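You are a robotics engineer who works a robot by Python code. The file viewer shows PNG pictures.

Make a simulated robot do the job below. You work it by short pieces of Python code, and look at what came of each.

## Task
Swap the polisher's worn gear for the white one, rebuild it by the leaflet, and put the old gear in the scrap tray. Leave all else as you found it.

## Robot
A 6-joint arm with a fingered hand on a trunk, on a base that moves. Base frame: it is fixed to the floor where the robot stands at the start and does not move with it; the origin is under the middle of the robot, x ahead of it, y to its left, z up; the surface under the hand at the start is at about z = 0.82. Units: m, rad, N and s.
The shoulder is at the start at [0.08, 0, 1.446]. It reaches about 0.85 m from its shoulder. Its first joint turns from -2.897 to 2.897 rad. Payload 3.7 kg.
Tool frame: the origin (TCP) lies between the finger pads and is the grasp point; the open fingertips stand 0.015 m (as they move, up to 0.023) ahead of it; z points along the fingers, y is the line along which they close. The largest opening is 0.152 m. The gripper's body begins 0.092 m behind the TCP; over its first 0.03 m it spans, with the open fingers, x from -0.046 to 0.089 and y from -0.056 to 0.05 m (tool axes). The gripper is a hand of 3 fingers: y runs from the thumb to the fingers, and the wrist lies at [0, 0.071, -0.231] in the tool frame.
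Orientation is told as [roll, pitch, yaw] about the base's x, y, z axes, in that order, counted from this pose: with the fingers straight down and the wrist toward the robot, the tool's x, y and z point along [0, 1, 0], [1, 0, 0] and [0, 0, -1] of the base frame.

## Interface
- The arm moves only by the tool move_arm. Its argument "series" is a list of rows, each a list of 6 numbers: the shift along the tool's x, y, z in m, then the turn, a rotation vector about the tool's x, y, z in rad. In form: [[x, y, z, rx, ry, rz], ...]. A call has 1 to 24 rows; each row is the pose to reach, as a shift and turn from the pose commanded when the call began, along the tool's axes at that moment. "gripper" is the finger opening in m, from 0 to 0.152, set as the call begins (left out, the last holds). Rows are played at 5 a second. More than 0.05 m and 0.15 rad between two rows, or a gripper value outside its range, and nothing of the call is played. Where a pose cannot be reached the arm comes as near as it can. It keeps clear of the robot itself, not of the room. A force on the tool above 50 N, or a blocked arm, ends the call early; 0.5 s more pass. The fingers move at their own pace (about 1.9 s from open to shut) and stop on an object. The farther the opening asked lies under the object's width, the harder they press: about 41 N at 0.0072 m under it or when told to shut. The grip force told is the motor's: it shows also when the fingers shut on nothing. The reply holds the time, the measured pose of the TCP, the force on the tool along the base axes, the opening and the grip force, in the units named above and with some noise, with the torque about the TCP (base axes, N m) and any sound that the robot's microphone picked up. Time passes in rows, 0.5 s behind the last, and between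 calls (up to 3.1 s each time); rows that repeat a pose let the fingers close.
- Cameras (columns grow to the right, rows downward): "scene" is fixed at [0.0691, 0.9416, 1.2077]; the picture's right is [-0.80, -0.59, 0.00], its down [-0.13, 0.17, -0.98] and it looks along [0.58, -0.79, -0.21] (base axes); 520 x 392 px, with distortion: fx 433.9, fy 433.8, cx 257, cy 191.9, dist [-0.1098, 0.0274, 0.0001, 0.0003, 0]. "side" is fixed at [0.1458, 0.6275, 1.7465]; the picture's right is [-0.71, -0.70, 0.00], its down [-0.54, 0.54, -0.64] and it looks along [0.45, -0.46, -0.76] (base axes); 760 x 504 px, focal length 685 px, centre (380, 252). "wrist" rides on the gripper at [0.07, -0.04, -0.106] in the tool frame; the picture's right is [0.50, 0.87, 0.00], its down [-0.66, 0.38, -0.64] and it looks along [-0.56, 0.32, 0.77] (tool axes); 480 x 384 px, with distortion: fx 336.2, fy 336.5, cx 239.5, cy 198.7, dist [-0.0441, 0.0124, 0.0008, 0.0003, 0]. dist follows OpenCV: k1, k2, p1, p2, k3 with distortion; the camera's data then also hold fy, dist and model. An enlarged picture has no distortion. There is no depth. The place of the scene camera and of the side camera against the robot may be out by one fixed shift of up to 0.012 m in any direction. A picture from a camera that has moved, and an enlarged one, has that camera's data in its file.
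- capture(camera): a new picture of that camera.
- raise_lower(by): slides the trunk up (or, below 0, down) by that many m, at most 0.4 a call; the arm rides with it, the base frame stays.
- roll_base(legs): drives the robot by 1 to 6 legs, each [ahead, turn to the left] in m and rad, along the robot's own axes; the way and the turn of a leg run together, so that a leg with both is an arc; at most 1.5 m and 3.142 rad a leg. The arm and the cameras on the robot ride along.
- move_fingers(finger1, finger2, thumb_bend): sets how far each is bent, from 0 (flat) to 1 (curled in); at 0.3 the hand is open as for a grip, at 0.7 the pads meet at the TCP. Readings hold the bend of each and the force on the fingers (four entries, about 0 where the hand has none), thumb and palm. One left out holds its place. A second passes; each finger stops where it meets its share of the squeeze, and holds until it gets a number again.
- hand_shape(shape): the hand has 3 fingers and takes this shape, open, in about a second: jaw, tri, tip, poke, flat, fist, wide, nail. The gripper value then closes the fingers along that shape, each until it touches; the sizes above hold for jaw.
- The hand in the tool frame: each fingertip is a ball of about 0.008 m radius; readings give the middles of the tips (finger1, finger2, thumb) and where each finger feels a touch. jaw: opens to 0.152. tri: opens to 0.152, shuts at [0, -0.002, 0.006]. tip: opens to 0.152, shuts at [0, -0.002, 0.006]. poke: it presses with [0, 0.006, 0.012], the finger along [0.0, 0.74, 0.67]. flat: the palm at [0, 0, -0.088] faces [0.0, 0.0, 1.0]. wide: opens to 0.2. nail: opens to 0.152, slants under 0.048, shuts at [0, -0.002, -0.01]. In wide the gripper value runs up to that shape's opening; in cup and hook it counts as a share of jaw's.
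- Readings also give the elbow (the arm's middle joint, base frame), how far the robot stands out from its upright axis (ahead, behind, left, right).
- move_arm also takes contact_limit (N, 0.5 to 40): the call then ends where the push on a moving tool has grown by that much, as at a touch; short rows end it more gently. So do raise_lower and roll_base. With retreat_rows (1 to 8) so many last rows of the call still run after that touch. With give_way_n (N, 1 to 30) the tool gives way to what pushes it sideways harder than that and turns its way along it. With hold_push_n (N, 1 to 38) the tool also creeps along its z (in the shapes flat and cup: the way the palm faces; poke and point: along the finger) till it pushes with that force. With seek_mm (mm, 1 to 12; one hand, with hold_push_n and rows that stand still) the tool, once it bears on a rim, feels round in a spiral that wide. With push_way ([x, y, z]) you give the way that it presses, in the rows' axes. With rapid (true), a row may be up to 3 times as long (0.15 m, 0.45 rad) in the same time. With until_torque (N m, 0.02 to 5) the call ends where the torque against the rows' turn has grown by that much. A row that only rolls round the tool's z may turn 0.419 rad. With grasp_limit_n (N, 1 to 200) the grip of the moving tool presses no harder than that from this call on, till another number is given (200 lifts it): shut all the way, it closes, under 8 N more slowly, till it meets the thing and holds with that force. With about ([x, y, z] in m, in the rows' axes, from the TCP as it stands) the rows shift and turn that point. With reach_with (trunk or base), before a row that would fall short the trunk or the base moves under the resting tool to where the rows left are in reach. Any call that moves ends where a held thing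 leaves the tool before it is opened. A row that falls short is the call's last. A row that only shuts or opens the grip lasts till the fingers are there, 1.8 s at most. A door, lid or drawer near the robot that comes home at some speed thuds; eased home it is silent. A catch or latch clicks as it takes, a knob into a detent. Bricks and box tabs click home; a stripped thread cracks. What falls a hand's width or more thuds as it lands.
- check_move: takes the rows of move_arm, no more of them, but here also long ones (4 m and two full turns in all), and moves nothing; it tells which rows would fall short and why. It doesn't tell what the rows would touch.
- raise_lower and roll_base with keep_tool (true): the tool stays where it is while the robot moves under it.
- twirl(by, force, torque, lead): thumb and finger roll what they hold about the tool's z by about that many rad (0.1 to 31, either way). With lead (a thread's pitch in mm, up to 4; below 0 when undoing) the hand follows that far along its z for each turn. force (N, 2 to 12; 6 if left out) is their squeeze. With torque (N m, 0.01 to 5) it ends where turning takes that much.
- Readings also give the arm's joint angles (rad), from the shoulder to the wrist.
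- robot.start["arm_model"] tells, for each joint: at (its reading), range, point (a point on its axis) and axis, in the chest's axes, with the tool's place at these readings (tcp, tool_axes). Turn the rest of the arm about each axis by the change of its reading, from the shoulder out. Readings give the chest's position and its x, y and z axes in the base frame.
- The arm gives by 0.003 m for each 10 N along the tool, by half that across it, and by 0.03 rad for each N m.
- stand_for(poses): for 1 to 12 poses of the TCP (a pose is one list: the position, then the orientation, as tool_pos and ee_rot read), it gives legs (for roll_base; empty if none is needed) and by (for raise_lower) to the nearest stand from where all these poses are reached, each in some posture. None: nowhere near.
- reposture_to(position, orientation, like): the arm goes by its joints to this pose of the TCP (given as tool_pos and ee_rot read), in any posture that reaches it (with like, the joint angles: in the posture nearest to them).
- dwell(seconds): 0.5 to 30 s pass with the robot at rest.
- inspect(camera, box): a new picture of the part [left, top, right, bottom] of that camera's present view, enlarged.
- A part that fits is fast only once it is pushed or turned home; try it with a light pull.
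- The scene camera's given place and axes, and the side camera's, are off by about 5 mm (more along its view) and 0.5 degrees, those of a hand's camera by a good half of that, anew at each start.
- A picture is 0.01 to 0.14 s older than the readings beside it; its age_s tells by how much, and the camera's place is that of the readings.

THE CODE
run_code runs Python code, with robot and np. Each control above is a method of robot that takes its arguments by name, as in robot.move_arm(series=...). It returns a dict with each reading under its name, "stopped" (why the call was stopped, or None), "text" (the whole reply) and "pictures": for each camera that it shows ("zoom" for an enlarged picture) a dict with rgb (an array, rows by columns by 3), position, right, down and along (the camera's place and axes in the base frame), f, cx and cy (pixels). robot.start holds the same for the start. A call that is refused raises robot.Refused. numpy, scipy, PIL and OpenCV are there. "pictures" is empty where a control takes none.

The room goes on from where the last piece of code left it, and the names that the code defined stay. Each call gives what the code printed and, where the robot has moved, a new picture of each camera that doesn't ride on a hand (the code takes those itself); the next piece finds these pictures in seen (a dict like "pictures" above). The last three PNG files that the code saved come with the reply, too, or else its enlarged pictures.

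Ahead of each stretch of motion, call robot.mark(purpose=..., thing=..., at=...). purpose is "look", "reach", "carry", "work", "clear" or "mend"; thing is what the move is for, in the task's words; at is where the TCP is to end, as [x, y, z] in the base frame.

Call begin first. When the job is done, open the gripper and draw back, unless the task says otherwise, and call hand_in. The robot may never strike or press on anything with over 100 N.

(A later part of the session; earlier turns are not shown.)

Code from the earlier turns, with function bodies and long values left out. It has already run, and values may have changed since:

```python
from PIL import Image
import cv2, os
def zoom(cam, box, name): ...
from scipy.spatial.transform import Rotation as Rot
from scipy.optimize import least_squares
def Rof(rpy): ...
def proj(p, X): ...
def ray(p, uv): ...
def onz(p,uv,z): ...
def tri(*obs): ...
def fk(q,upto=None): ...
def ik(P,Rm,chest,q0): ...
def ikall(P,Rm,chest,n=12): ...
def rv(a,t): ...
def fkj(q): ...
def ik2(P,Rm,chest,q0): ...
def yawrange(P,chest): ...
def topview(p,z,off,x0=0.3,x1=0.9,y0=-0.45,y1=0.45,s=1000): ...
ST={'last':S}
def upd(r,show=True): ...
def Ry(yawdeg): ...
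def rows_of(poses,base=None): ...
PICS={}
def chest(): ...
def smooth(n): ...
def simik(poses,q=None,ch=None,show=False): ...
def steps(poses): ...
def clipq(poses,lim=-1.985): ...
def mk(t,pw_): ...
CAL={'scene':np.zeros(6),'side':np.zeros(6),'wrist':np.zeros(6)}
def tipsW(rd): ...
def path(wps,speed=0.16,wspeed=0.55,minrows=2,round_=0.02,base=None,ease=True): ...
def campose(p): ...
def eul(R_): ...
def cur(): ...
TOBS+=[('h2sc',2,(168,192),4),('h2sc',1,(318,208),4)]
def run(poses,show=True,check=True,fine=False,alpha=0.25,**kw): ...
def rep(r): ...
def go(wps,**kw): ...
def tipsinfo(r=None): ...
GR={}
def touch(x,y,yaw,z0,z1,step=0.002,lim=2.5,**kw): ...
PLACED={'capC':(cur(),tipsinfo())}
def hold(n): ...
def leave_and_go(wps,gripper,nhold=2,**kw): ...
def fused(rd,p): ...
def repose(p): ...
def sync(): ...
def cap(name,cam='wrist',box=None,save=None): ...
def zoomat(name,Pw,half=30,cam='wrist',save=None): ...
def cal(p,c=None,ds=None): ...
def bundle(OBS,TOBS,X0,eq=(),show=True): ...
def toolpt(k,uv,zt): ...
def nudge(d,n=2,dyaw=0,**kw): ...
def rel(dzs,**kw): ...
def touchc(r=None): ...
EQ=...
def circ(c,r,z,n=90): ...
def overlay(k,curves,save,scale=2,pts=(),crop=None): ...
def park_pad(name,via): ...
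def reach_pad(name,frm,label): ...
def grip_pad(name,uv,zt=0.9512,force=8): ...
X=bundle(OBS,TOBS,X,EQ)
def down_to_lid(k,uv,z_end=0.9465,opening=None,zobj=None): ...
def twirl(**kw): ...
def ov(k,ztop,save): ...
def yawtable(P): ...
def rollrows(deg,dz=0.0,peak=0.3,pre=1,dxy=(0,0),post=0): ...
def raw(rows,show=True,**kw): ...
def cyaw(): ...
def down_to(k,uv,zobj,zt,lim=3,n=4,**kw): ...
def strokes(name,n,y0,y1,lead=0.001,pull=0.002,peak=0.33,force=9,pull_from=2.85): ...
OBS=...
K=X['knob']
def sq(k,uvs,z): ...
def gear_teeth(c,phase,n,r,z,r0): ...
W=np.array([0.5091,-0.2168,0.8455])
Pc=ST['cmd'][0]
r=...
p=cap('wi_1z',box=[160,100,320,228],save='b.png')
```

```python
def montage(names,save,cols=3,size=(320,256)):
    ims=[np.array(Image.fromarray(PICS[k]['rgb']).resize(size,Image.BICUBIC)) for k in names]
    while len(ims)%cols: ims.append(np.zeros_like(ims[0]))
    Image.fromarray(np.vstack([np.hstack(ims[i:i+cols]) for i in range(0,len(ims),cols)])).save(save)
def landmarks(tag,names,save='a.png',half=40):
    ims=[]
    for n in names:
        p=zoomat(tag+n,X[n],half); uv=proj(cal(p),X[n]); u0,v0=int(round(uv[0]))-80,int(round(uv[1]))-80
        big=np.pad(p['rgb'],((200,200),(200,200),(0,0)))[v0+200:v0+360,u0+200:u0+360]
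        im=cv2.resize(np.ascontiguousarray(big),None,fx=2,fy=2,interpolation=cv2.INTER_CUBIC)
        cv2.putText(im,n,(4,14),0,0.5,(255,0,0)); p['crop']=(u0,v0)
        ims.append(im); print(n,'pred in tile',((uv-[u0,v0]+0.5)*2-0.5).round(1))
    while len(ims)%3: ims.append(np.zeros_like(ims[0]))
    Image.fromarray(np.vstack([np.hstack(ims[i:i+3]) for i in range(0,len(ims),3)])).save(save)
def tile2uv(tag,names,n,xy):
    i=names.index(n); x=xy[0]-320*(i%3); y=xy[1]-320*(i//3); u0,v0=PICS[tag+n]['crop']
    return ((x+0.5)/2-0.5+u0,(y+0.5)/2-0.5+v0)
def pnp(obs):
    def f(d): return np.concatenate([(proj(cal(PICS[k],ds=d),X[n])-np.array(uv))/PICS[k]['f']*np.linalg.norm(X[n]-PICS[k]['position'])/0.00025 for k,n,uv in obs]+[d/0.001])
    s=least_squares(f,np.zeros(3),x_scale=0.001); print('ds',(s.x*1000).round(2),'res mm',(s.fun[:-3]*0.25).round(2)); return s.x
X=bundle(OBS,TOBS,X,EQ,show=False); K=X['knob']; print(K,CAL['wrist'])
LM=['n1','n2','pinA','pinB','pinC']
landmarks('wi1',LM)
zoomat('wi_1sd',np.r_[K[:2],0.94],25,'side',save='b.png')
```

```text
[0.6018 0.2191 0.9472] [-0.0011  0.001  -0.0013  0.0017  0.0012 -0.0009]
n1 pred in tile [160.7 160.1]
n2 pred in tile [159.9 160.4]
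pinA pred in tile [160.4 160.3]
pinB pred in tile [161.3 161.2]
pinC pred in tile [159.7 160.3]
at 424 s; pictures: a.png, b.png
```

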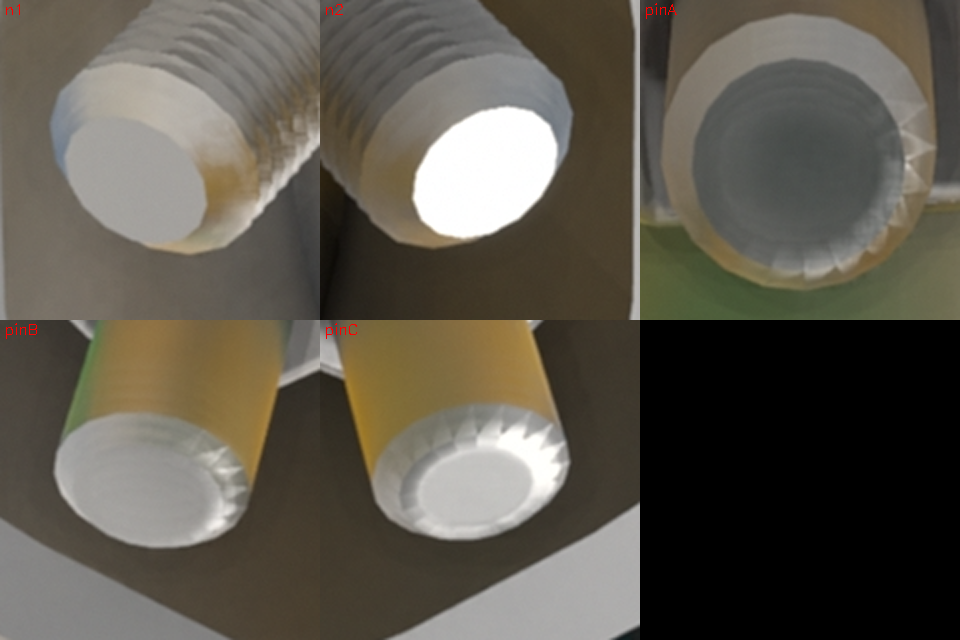

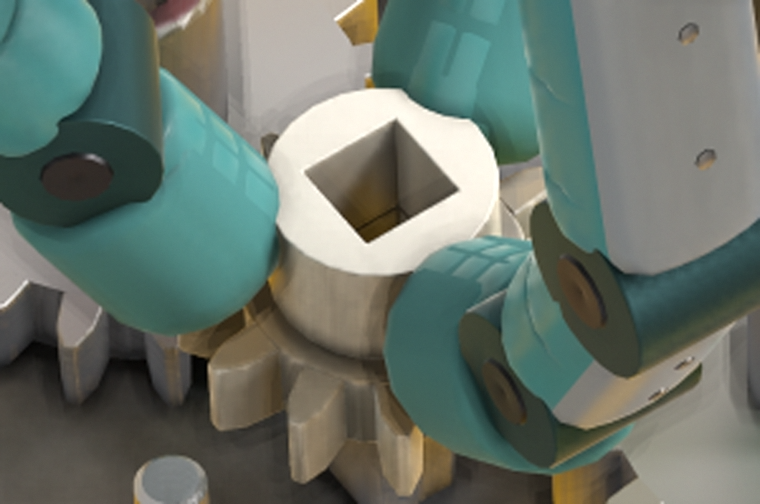

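```python
o=[('wi1'+n,n,tile2uv('wi1',LM,n,xy)) for n,xy in dict(n1=(135,177),n2=(485,173),pinA=(797,168),pinB=(147,493),pinC=(476,487)).items()]
ds=pnp(o)
OBS+=[(k,n,uv,1.5) for k,n,uv in o]
def sq(k,uvs,z,ds=None):
    Pw=np.array([onz(cal(PICS[k],ds=ds),uv,z) for uv in uvs]); c=Pw.mean(0); d=Pw-c
    ang=np.angle(np.mean(np.exp(4j*np.arctan2(d[:,1],d[:,0]))))/4
    side=np.mean(np.hypot(d[:,0],d[:,1]))*np.sqrt(2)
    return c,round((np.degrees(ang)+45+45)%90-45,2),round(side,5)
zt=cur()[0][2]+ds[2]-0.001
cw=[(203,201),(287,200),(286,265),(207,265.5)]; csd=[(395.5,119),(459,188),(368,243),(304,172)]
print('wrist',sq('wi_1z',cw,zt,ds)); print('side',sq('wi_1sd',csd,zt))
print('tri',tri((cal(PICS['wi_1z'],ds=ds),np.mean(cw,0)),(cal(PICS['wi_1sd']),np.mean(csd,0))))
print('worn seated, side',sq('in_sd',[(391.5,202),(415.5,232),(376.5,253),(352.5,222.5)],0.928))
print('shaft side',sq('in2_sd',[(388,204),(421,238),(381,264),(347,229)],0.9194))
print('shaft base wrist',onz(cal(PICS['wi_1y'],ds=ds),(238.5,214),0.9035), K)
print('worn seated wrist',sq('g_2z',[(199,198),(282,200.5),(279,266),(199.5,264.5)],0.928))
```

```text
ds [-0.1  -0.25 -0.76] res mm [ 0.2  -0.27 -0.12 -0.12 -0.19  0.03  0.08  0.1   0.03  0.28]
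wrist (array([0.6019, 0.2182, 0.9491]), np.float64(-8.89), np.float64(0.01088))
side (array([0.6029, 0.2176, 0.9491]), np.float64(-7.96), np.float64(0.01071))
tri (array([0.6025, 0.218 , 0.9497]), array([0.0001, 0.0001]))
worn seated, side (array([0.6011, 0.2189, 0.928 ]), np.float64(-11.25), np.float64(0.01072))
shaft side (array([0.6016, 0.2189, 0.9194]), np.float64(-6.24), np.float64(0.00941))
shaft base wrist [0.6066 0.2184 0.9035] [0.6018 0.2191 0.9472]
worn seated wrist (array([0.6021, 0.2188, 0.928 ]), np.float64(-10.4), np.float64(0.01102))
at 424 s; pictures: none, as the robot has not moved
```

```python
Pa,Ra=cur(); Rn=Rot.from_rotvec([0,0,np.radians(-1.0)]).as_matrix()@Ra
d=np.array([-0.0007,0.0011])
poses=[(np.r_[Pa[:2]+d,Pa[2]-dz],Rn) for dz in np.arange(0.001,0.0255,0.0015)]
r=run(poses,fine=True,contact_limit=3)
print(touchc()); cap('wi_2z',box=[160,100,320,228],save='b.png'); zoomat('wi_2sd',np.r_[K[:2],0.925],30,'side',save='c.png')
```

```text
t 426.0 pos [0.6007 0.2203 0.9417] rot [  -0.3    0.1 -131. ] F [0.9, -0.2, 0.4] T [0.02, -0.02, -0.02] w 0.021 gf 9.6 ff [8.4, 6.6, 0.1] h 1.4465
    ['touch: [[0.011, 0.0057, 0.0045], [-0.0091, 0.006, 0.0057], [0.0009, -0.0126, 0.005]]', "stopped in row 9: the force on the tool changed by as much as was asked; the commanded pose now lies on the row's line, as far along as the tool got"]
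(array([ 0.0009, -0.0006]), np.float64(0.012), array([0.0045, 0.0057, 0.005 ]))
at 426 s; pictures: scene, side, b.png, c.png
```

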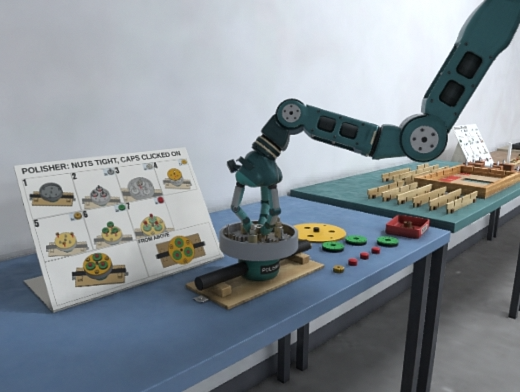

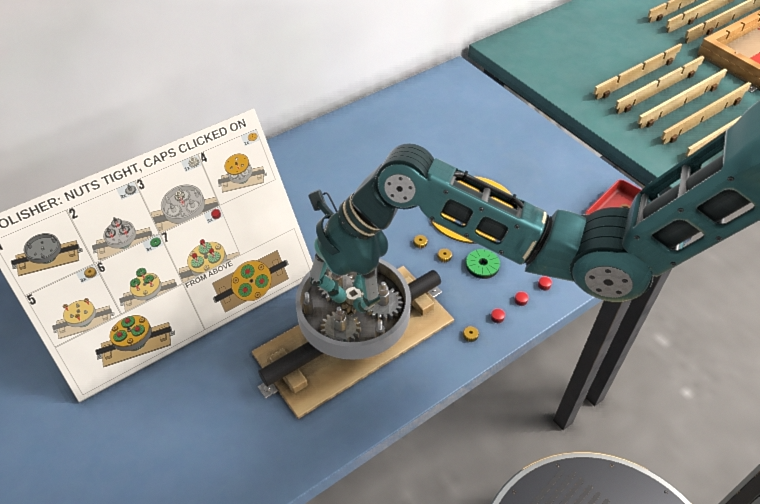

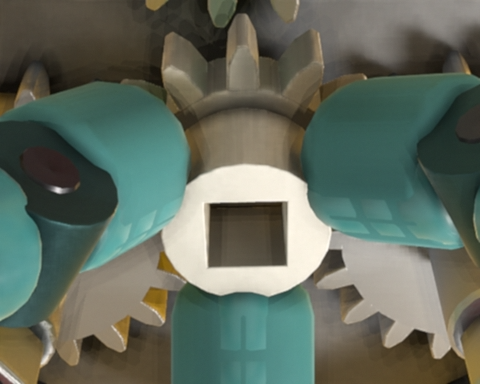

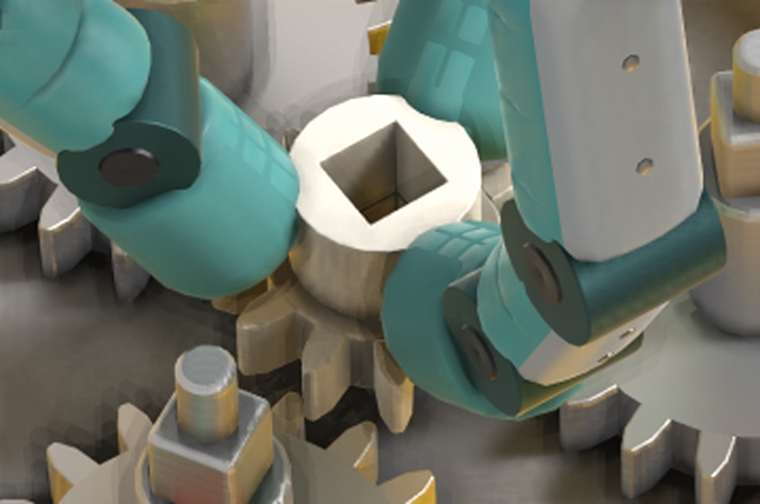

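```python
print(sq('wi_2sd',[(395.5,121),(448,181),(372,226),(320,164)],cur()[0][2]-0.0012), sq('wi_2z',[(204.5,203),(288,201),(287,266),(208,267)],cur()[0][2]-0.0012))
Kc=np.array([0.6016,0.2189])
for nm,uvs in dict(A=[(366,177),(322,204),(269,213)],B=[(376,329),(325,309),(212,318)],C=[(481,184),(469,227),(475,272)]).items():
    T=np.array([onz(cal(PICS['in2_sd']),uv,0.914) for uv in uvs]); c=X['pin'+nm][:2]
    base=np.degrees(np.arctan2(*(Kc-c)[::-1]))
    print(nm,np.hypot(*(T[:,:2]-c).T).round(4),((np.degrees(np.arctan2(T[:,1]-c[1],T[:,0]-c[0]))-base+180)%360-180).round(1), 'seen from centre',np.degrees(np.arctan2(T[:,1]-Kc[1],T[:,0]-Kc[0])).round(1))
cap('wi_2y',box=[200,85,280,149],save='a.png'); cap('wi_2l',box=[165,150,245,214],save='b.png'); cap('wi_2r',box=[240,150,320,214],save='c.png')
```

```text
(array([0.6016, 0.2188, 0.9405]), np.float64(-9.05), np.float64(0.01081)) (array([0.601 , 0.2197, 0.9405]), np.float64(-9.61), np.float64(0.01087))
A [0.0299 0.0296 0.0283] [ 12.9  -6.2 -25.2] seen from centre [-32.1   2.7  23. ]
B [0.0291 0.0289 0.0283] [-11.7   8.3  49.3] seen from centre [130.9  95.6  70.8]
C [0.0291 0.0291 0.0292] [-27.4  -8.   11.8] seen from centre [ -93.3 -114.8 -150.4]
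at 426 s; pictures: a.png, b.png, c.png
```

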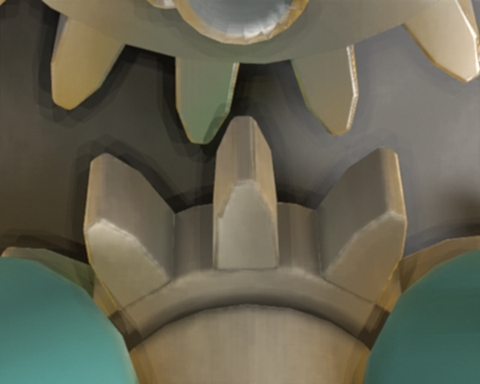

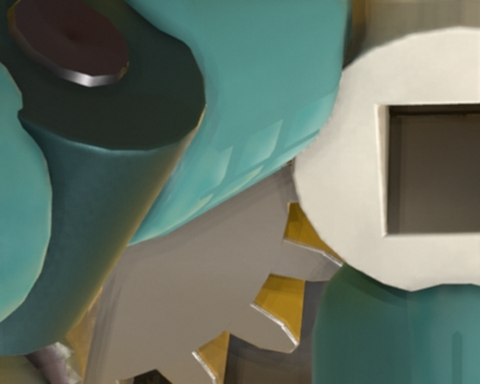

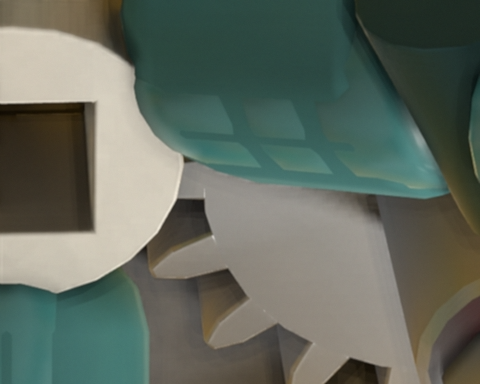

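```python
zt=cur()[0][2]-0.0012
gc=np.array([0.601,0.2197])
overlay('wi_2y',[gear_teeth(gc,-9.6,12,0.0203,zt-0.014,0.0135),gear_teeth(gc,-9.6,12,0.0203,zt-0.025,0.0135),gear_teeth(X['pinA'],170.6+13.4,18,0.029,0.914,0.0227)],'a.png')
overlay('wg_3z',[gear_teeth(np.array([0.5095,-0.2168]),4.6,12,0.0203,0.8455-0.014,0.0135),gear_teeth(np.array([0.5095,-0.2168]),4.6,12,0.0203,0.8455-0.025,0.0135)],'b.png')
overlay('g_1z',[gear_teeth(np.array([0.6011,0.2191]),-11.1,12,0.0203,0.928-0.014,0.0135),gear_teeth(X['pinA'],170.6+13.4,18,0.029,0.914,0.0227)],'c.png')
```

```text
at 426 s; pictures: a.png, b.png, c.png
```

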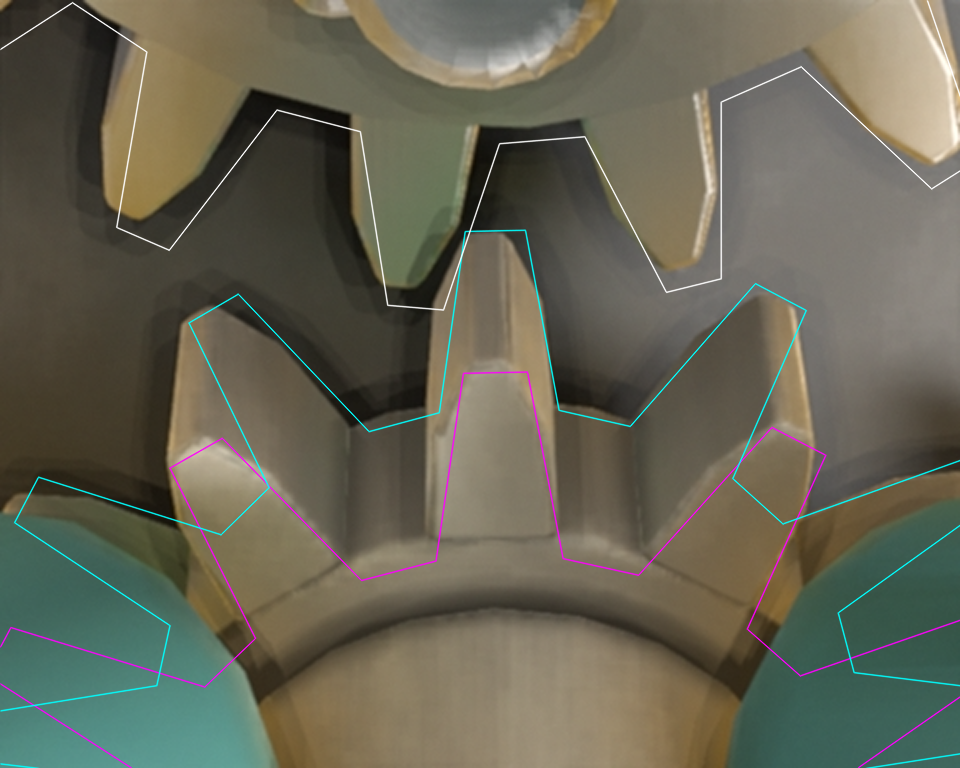

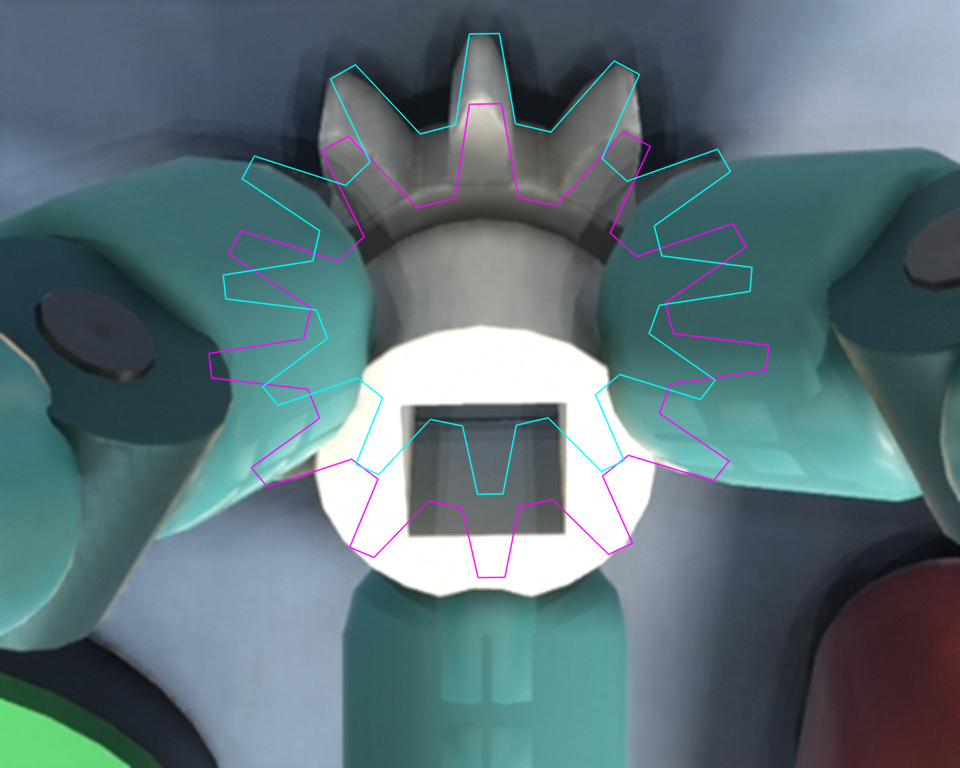

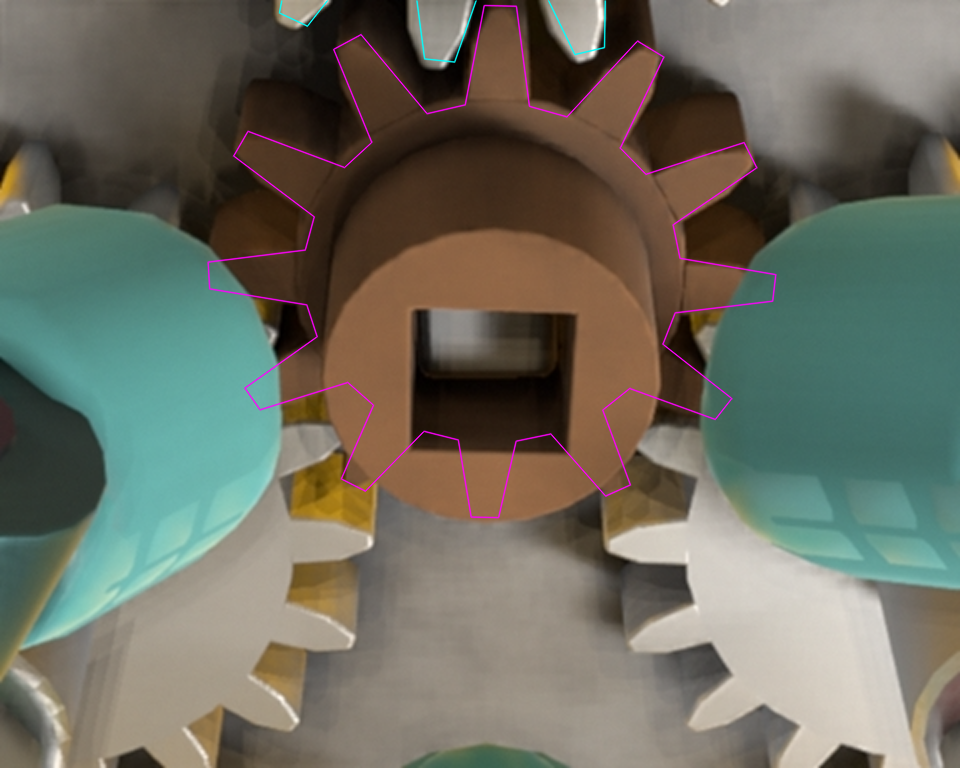

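```python
robot.mark(purpose='work',thing='white gear',at=[K[0],K[1],0.929])
Pa,Ra=cur(); Rn=Rot.from_rotvec([0,0,np.radians(-2.5)]).as_matrix()@Ra
d=np.array([0.0002,-0.0005])
poses=[(np.r_[Pa[:2]+d,Pa[2]-dz],Rn) for dz in [0,0.0005]+list(np.arange(0.0015,0.0171,0.0015))]
r=run(poses,fine=True,contact_limit=4)
print(touchc()); cap('wi_3z',box=[160,100,320,228],save='b.png'); zoomat('wi_3sd',np.r_[K[:2],0.925],30,'side',save='c.png')
```

```text
t 429.1 pos [0.6009 0.2203 0.927 ] rot [  -0.3    0.2 -133.3] F [0.7, 0.5, 2.3] T [0.03, -0.01, 0.0] w 0.0213 gf 12.2 ff [10.0, 7.9, 0.0] h 1.4466
    ['touch: [[0.0106, 0.0063, 0.005], [-0.0085, 0.0056, 0.0065], [0.0009, -0.0116, 0.0045]]']
(array([ 0.0013, -0.0002]), np.float64(0.0114), array([0.005 , 0.0065, 0.0045]))
at 429 s; pictures: scene, side, b.png, c.png
```

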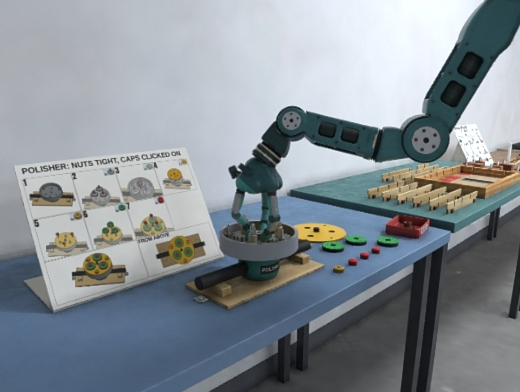

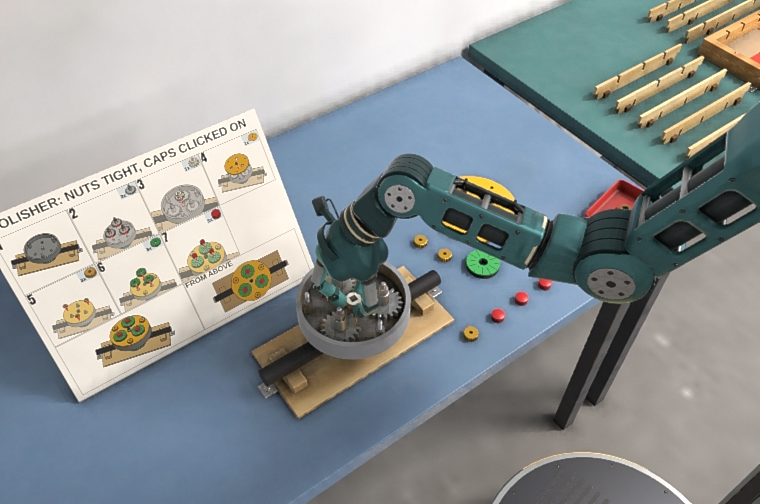

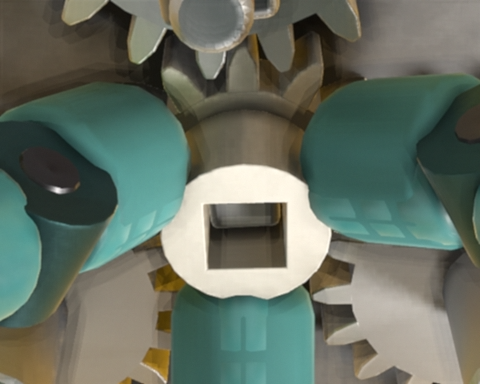

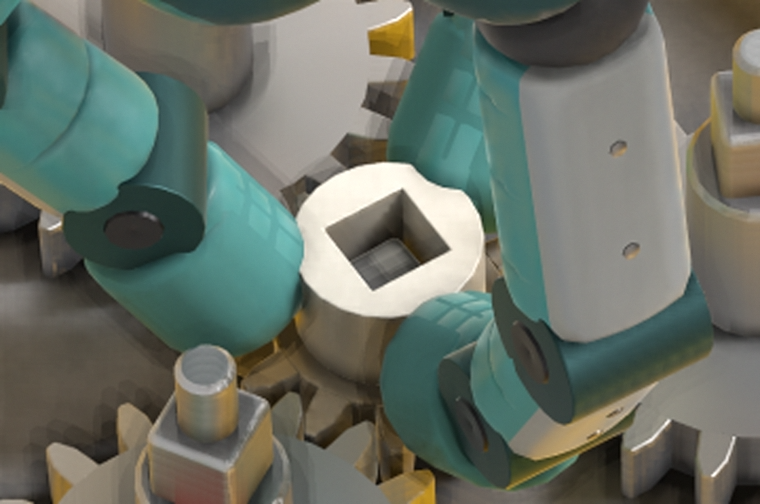

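```python
def zfrom(k,uv,xy):
    p=cal(PICS[k]); d=ray(p,uv); tt=np.dot(np.array(xy)-p['position'][:2],d[:2])/np.dot(d[:2],d[:2]); return p['position']+tt*d
print('white',zfrom('wi_3sd',np.mean([(403,189),(450,251),(373,291),(325,229)],0),(0.6011,0.2189)),'worn',zfrom('in_sd',(384,227.4),(0.6011,0.2189)))
# lid on the table, from the side view
kz=0.8205+0.004
kn=onz(cal(PICS['lidtop_sd']),(339,226),kz+0.0116); print('knob',kn)
hs=np.array([onz(cal(PICS['lidtop_sd']),uv,kz) for uv in [(121.5,230.5),(449.5,134),(436,400)]]); hc=hs.mean(0); print(hc,np.degrees(np.arctan2(*(hs-hc)[:,1::-1].T)),np.hypot(*(hs-hc)[:,:2].T))
st=np.array([X[k] for k in ('n1','n2','n3')]); sc_=st.mean(0); print(sc_,np.degrees(np.arctan2(*(st-sc_)[:,1::-1].T)),np.hypot(*(st-sc_)[:,:2].T))
```

```text
white [0.6011 0.2189 0.928 ] worn [0.6011 0.2189 0.9279]
knob [ 0.6548 -0.138   0.8361]
[ 0.6546 -0.138   0.8245] [ 37.1577 -83.0385 156.7961] [0.0679 0.0683 0.0679]
[0.6017 0.2192 0.9488] [ 50.7584 -69.4114 170.7193] [0.0676 0.0676 0.0674]
at 429 s; pictures: none, as the robot has not moved
```

```python
Lk=np.array([0.6547,-0.138,0.8361])
robot.mark(purpose='reach',thing='lid',at=[Lk[0],Lk[1],0.84])
Pc,Rc=ST['cmd']
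ps=path([((Pc[0],Pc[1],0.995),-131),((0.645,-0.04,0.99),-140),((Lk[0],Lk[1],0.91),-143.2),((Lk[0],Lk[1],0.856),-143.2)],base=(Pc+[0,0,0.001],Rc),round_=[0.015,0.06,0.03],speed=0.17)
r=run([(Pc+[0,0,0.001],Rc)]*2+ps,gripper=0.030)
cap('l_1',save='a.png'); p=cap('l_1z',box=[180,100,300,196],save='b.png'); print(proj(cal(p),Lk))
zoomat('in3_sd',np.r_[K[:2],0.92],55,'side',save='c.png')
```

```text
t 434.4 pos [ 0.6539 -0.1385  0.8582] rot [   0.3   -0.3 -143.1] F [-0.3, 0.5, -0.2] T [-0.02, 0.0, -0.01] w 0.0295 gf 0.1 ff [0.1, 0.0, 0.1] h 1.4466
[235.1896 202.3467]
at 434 s; pictures: scene, side, a.png, b.png, c.png
```

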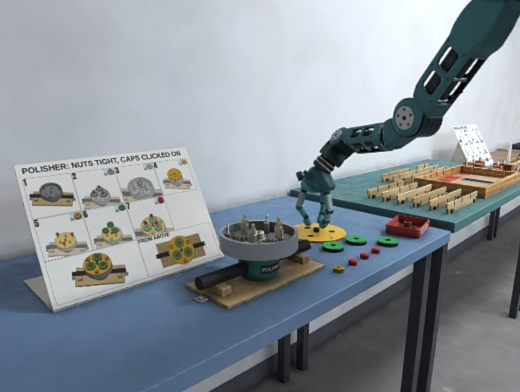

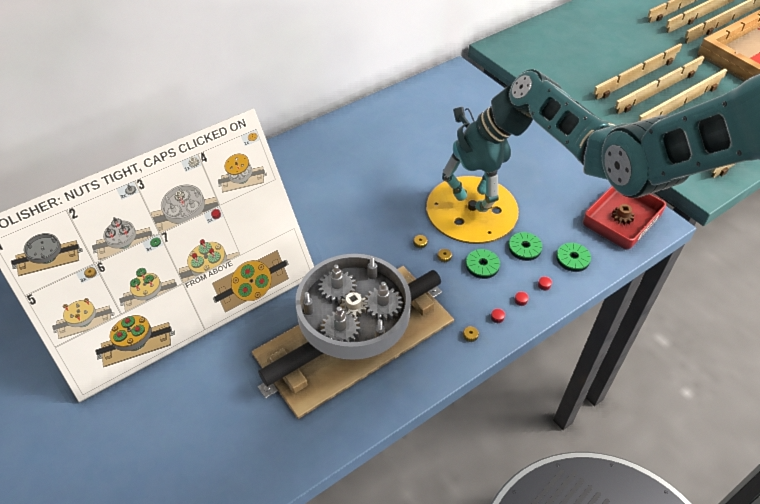

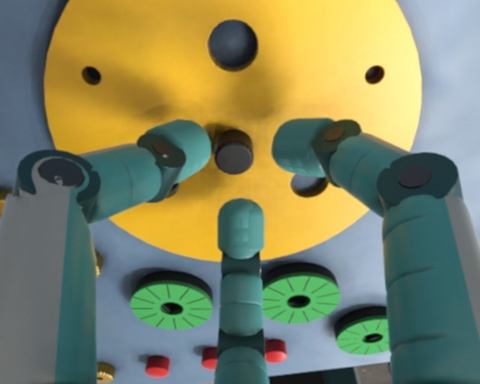

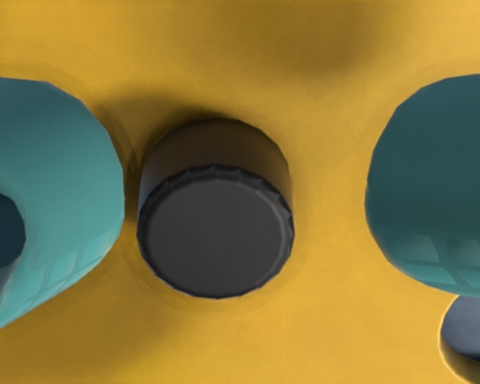

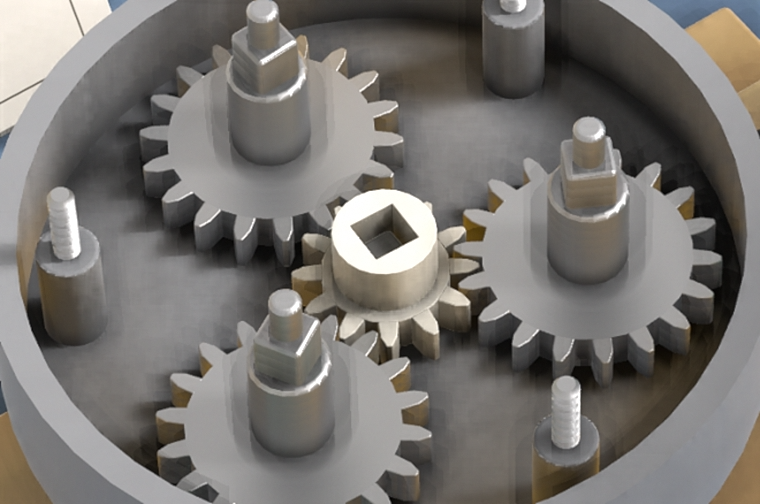

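```python
Lk,res=tri((cal(PICS['l_1z']),(216.5,236.5)),(cal(PICS['lidtop_sd']),(339,226))); print(Lk,res)
for uvw,uvs in (((91.5,75.5),(121.5,230.5)),((374,74.5),(449.5,134))): print(tri((cal(PICS['l_1']),uvw),(cal(PICS['lidtop_sd']),uvs)))
for z in (0.8245,0.826,0.827,0.828):
    a_=onz(cal(PICS['l_1']),(91.5,75.5),z); b_=onz(cal(PICS['l_1']),(374,74.5),z); print(z,np.linalg.norm(a_-b_),np.degrees(np.arctan2(*(a_-b_)[1::-1])))
d_=X['n1']-X['n2']; print(np.linalg.norm(d_),np.degrees(np.arctan2(d_[1],d_[0])))
zoomat('lid_sc2',(0.655,-0.138,0.83),35,'scene',save='a.png')
```

```text
[ 0.6531 -0.1352  0.8393] [0.0002 0.0002]
(array([ 0.7071, -0.0944,  0.8276]), array([0.0003, 0.0003]))
(array([ 0.6613, -0.2024,  0.8276]), array([0.0005, 0.0005]))
0.8245 0.11963913682948045 67.02945542426166
0.826 0.11837056558889444 67.0294554242616
0.827 0.1175248514285037 67.02945542426161
0.828 0.11667913726811302 67.0294554242616
0.11715888690894112 80.65832294440892
at 434 s; pictures: a.png
```

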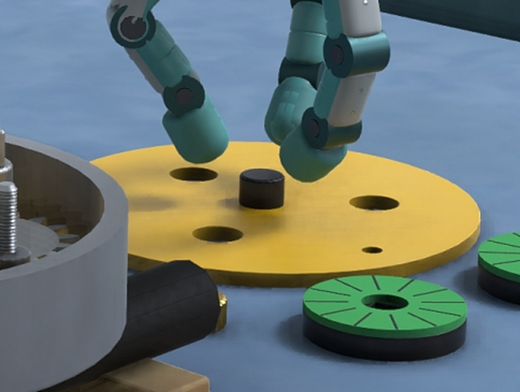

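```python
r=down_to('l_1z',(216.5,236.5),0.8393,0.8424,n=5)
assert not r['stopped']
r=run(hold(3),gripper=0.0,grasp_limit_n=16)
print(tipsinfo(),touchc()); GR['lid2']=dict(pose=cur(),cmd=ST['cmd']); cap('l_2',save='a.png')
zlid=0.8276-cur()[0][2]; print('lid top in tool',zlid)
ly=eul(cur()[1])[2]+13.6
robot.mark(purpose='carry',thing='lid',at=[K[0],K[1],0.95])
Pc=ST['cmd'][0]
r=go([((Pc[0],Pc[1],0.90),-143),((0.64,-0.06,1.0),-138),((K[0],K[1],1.002),ly),((K[0],K[1],0.985),ly)],round_=[0.025,0.05,0.012],speed=0.13)
print(touchc()); cap('l_3',save='b.png'); zoomat('l_3sc',np.r_[K[:2],0.955],55,'scene',save='c.png')
```

```text
[-0.0007  0.0034 -0.0158]
t 435.9 pos [ 0.6528 -0.1357  0.8425] rot [   0.3   -0.3 -143.1] F [0.6, -0.9, -0.5] T [-0.01, 0.03, 0.03] w 0.0295 gf 0.2 ff [0.0, 0.0, 0.0] h 1.4466
t 437.6 pos [ 0.6525 -0.135   0.8419] rot [   0.3   -0.2 -143.1] F [1.2, -0.7, 0.7] T [0.0, 0.01, -0.02] w 0.013 gf 11.4 ff [11.0, 10.4, 0.0] h 1.4466
    ['mean force: [0.29, -0.39, 0.25]', 'touch: [[0.0069, 0.0029, 0.0057], [-0.0077, 0.0027, 0.0051], [-0.0003, -0.0097, 0.0061]]']
(array([ 0.0001, -0.0014]), np.float64(0.015), array([0.0055, 0.0059, 0.0057]), array([ 0.6536, -0.1343,  0.8362])) (array([-0.0003, -0.0013]), np.float64(0.0084), array([0.0057, 0.0051, 0.0061]))
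lid top in tool -0.014267050703735018
t 442.7 pos [0.6016 0.2193 0.9847] rot [  -0.1    0.2 -129.9] F [-0.1, -0.7, -2.6] T [-0.04, 0.01, -0.03] w 0.013 gf 16.1 ff [13.8, 14.0, 0.0] h 1.4466
    ['touch: [[0.0073, 0.003, 0.0068], [-0.0081, 0.0025, 0.0062], [-0.0003, -0.0094, 0.006]]']
(array([-0.0003, -0.0009]), np.float64(0.0085), array([0.0068, 0.0062, 0.006 ]))
at 443 s; pictures: scene, side, a.png, b.png, c.png
```

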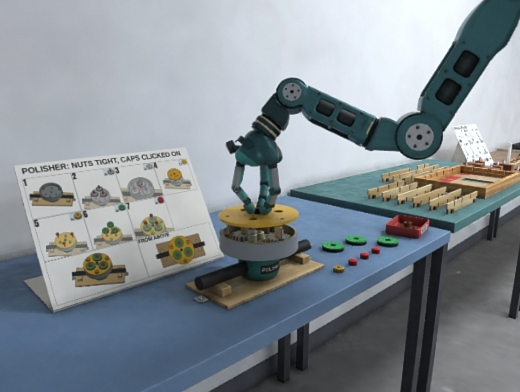

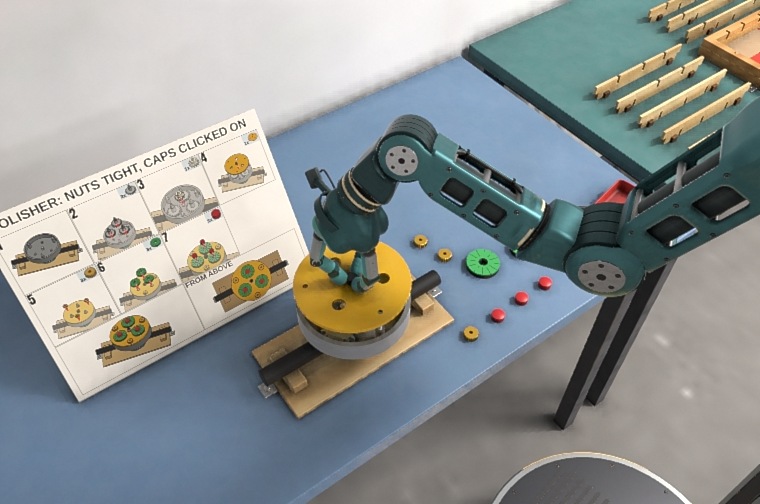

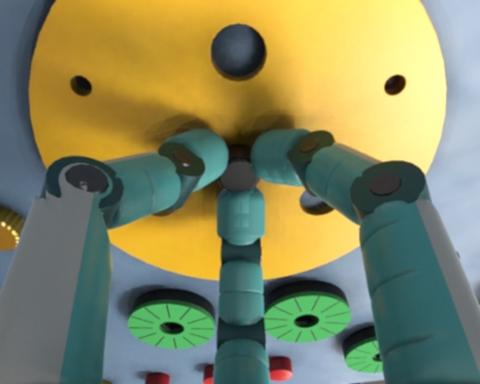

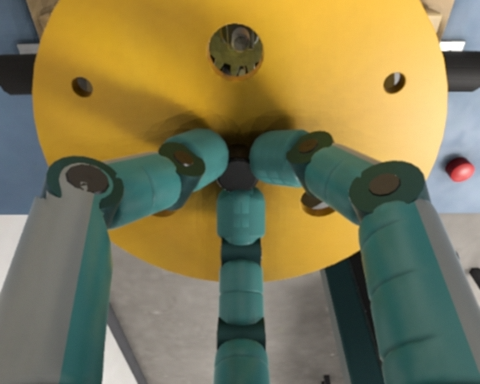

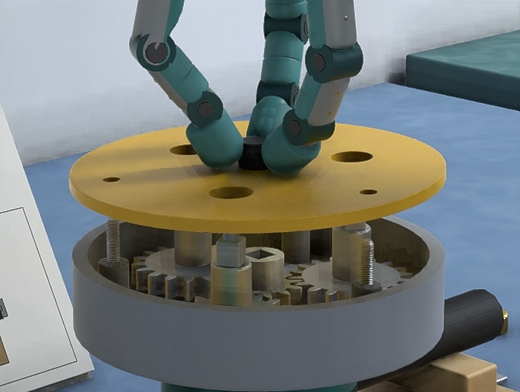

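```python
zoomat('l_3sd',np.r_[K[:2],0.965],66,'side',save='a.png')
zl=cur()[0][2]-0.0143
zoomat('l_3h1',np.r_[X['n1'][:2],zl],40); zoomat('l_3h2',np.r_[X['n2'][:2],zl],40)
Image.fromarray(np.hstack([PICS['l_3h1']['rgb'],PICS['l_3h2']['rgb']])).save('b.png')
zoomat('l_3s1',np.r_[X['n1'][:2],zl-0.01],20,'scene'); zoomat('l_3s3',np.r_[X['n3'][:2],zl-0.01],20,'scene')
Image.fromarray(np.hstack([PICS['l_3s1']['rgb'],PICS['l_3s3']['rgb']])).save('c.png')
for k in ('l_3sd','l_3h1','l_3h2','l_3s1','l_3s3'): print(k,[proj(cal(PICS[k]),np.r_[X[n][:2],zl]).round(1) for n in ('n1','n2','n3')])
print(proj(cal(PICS['l_3s1']),X['n1']),proj(cal(PICS['l_3s3']),X['n3']))
```

```text
l_3sd [array([107.9, 260.5]), array([489.9,  54.9]), array([534.9, 418.2])]
l_3h1 [array([243.5, 191. ]), array([2077.9,  179.4]), array([1164.3, 1209.9])]
l_3h2 [array([-1595.3,   202.7]), array([239.1, 191.1]), array([-674.5, 1221.6])]
l_3s1 [array([252.8, 130.1]), array([761.3,   5.5]), array([960.3, 183.8])]
l_3s3 [array([-449. ,   78.1]), array([ 60.5, -46.8]), array([260. , 131.9])]
[254.82   258.6709] [258.338  263.9213]
at 443 s; pictures: a.png, b.png, c.png
```

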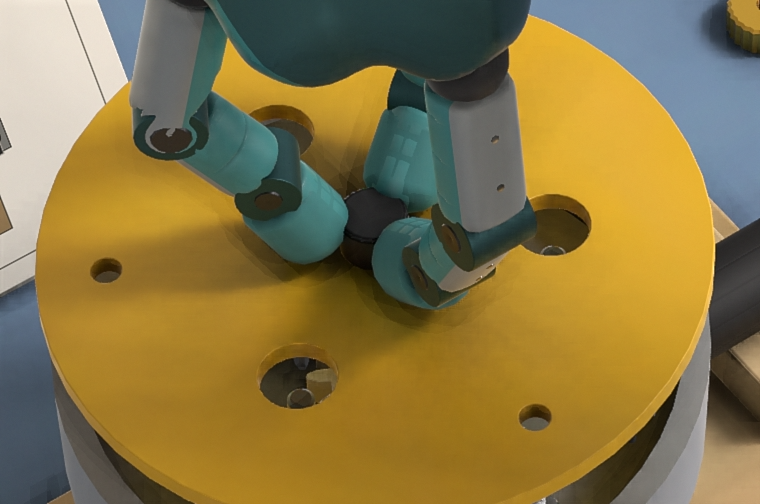

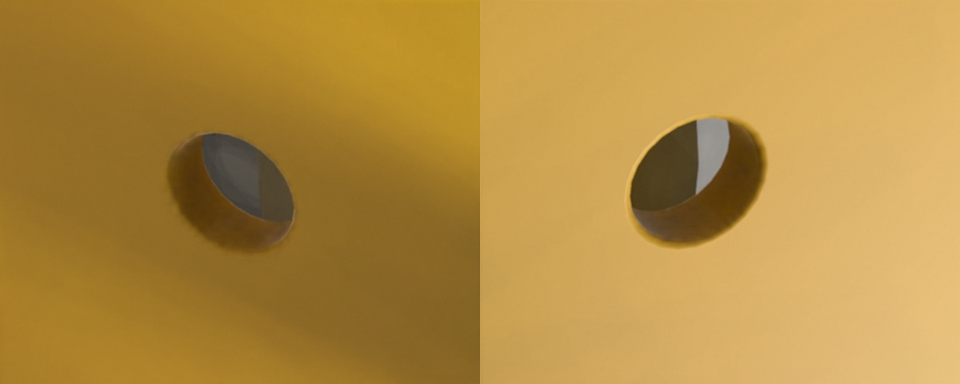

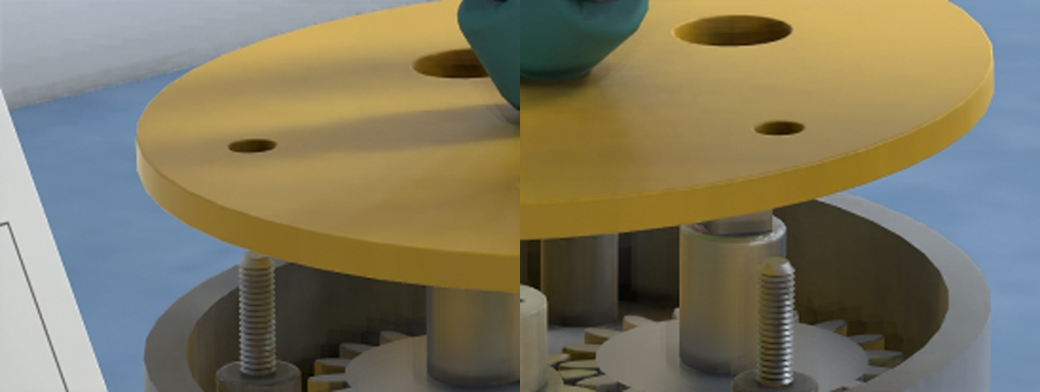

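```python
Kc=np.mean([X[n] for n in ('n1','n2','n3')],0)
LM_={n:np.r_[(X[n]-Kc)[:2],0] for n in ('n1','n2','n3')}
for n in 'ABC':
    v=(X['pin'+n]-Kc)[:2]; LM_[n]=np.r_[v/np.linalg.norm(v)*0.044,0]
def fitlid(obs,z0):
    def f(x):
        Rl=Rot.from_rotvec(x[3:6]).as_matrix(); res=[]
        for k,n,uv in obs:
            p=cal(PICS[k],ds=x[6:9] if PICS[k]['cam']=='wrist' else None); Pw=x[:3]+Rl@LM_[n]
            res.append((proj(p,Pw)-np.array(uv))/p['f']*np.linalg.norm(Pw-p['position'])/0.00025)
        return np.concatenate(res+[x[6:9]/0.0006])
    s=least_squares(f,np.r_[Kc[:2],z0,np.zeros(6)],x_scale=0.001)
    print('centre off mm',((s.x[:2]-Kc[:2])*1000).round(2),'z',s.x[2].round(4),'rotvec deg',np.degrees(s.x[3:6]).round(2),'ds',(s.x[6:]*1000).round(2),'res',(s.fun[:-3]*0.25).round(2)); return s.x
xl=fitlid([('l_3s1','n1',(252,146)),('l_3sd','n1',(106.5,270)),('l_3h1','n1',(230.5,192)),('l_3s3','n3',(259,128)),('l_3sd','n3',(535,417.5)),('l_3h2','n2',(217,182)),('l_3sd','B',(298.5,376)),('l_3s3','C',(212,30)),('l_3','A',(236,51.5))],zl)
```

```text
centre off mm [-0.28  1.06] z 0.9699 rotvec deg [-0.83  1.22  0.58] ds [-0.79 -0.18 -0.19] res [-0.16 -0.06 -0.05  0.22  0.02 -0.56  0.26 -0.03 -0.03  0.14  0.07 -0.29  0.15 -0.43 -0.29  0.09 -0.04  1.01]
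at 443 s; pictures: none, as the robot has not moved
```

```python
Pa,Ra=cur(); Rl=Rot.from_rotvec(xl[3:6]).as_matrix()
Rn=Rl.T@Ra; Pn=np.r_[Kc[:2],xl[2]]+Rl.T@(Pa-xl[:3]); print(Pn-Pa,eul(Rn))
dzs=[0.002,0.005,0.008,0.011]+list(np.arange(0.013,0.039,0.0015))
poses=[(Pn-[0,0,dz],Rn) for dz in dzs]
r=run(poses,fine=True,contact_limit=4)
print(touchc()); cap('l_4',save='a.png'); zoomat('l_4sc',np.r_[K[:2],0.94],55,'scene',save='c.png')
```

```text
[-0.     -0.0013 -0.    ] [   0.3284    1.6295 -130.447 ]
t 447.8 pos [0.6009 0.2176 0.9503] rot [   0.3    1.4 -130.3] F [0.3, -0.2, -2.6] T [-0.01, 0.04, 0.02] w 0.0136 gf 16.3 ff [13.9, 14.0, 0.0] h 1.4465
    ['touch: [[0.0068, 0.0035, 0.0066], [-0.0081, 0.0034, 0.0055], [-0.0016, -0.0101, 0.0063]]', "stopped in row 22: the force on the tool changed by as much as was asked; the commanded pose now lies on the row's line, as far along as the tool got"]
(array([-0.0006, -0.0013]), np.float64(0.0088), array([0.0066, 0.0055, 0.0063]))
at 448 s; pictures: scene, side, a.png, c.png
```

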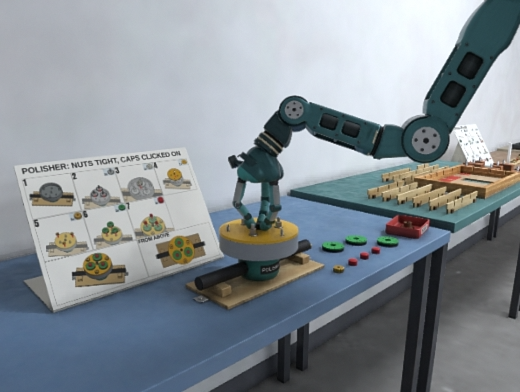

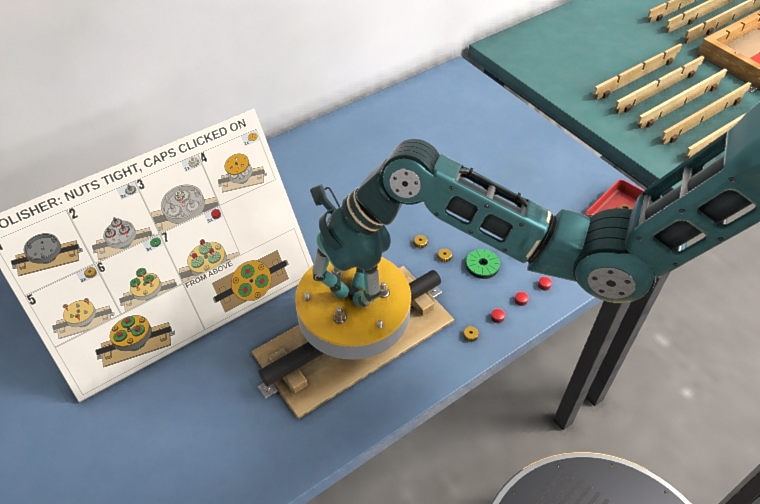

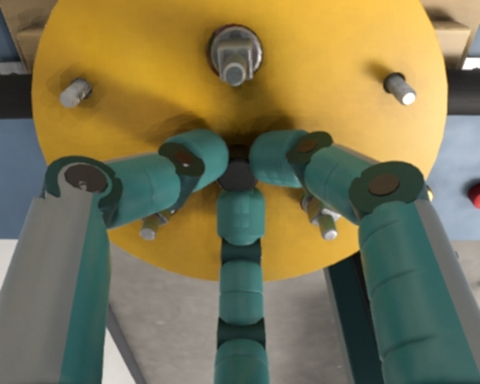

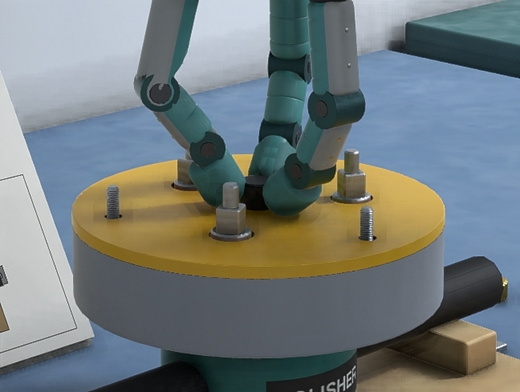

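```python
robot.mark(purpose='reach',thing='first nut',at=[0.665,-0.003,0.835])
Pc,Rc=ST['cmd']; x,y=PLACED['n1'][1][3][:2]; print(x,y)
ps=path([((Pc[0],Pc[1],0.99),-131),((x,y+0.04,0.985),-148),((x,y,0.90),-155),((x,y,0.85),-155)],base=(Pc-[0,0,0.0005],Rc),round_=[0.015,0.05,0.03],speed=0.17)
r=run([(Pc-[0,0,0.0005],Rc)]*2+ps,gripper=0.033)
cap('m1_1',save='a.png'); p=cap('m1_1z',box=[180,100,300,196],save='b.png'); print(proj(cal(p),np.array([x,y,0.831])))
zoomat('l_5sc',np.r_[K[:2],0.94],50,'scene',save='c.png')
```

```text
0.6652488757881068 -0.0028144617797851547
t 452.4 pos [ 0.6668 -0.0022  0.8493] rot [   0.    -0.  -154.7] F [0.0, -0.1, -0.2] T [-0.02, 0.0, 0.02] w 0.0353 gf 0.0 ff [0.0, 0.0, 0.1] h 1.4466
[255.7191 231.4582]
at 452 s; pictures: scene, side, a.png, b.png, c.png
```

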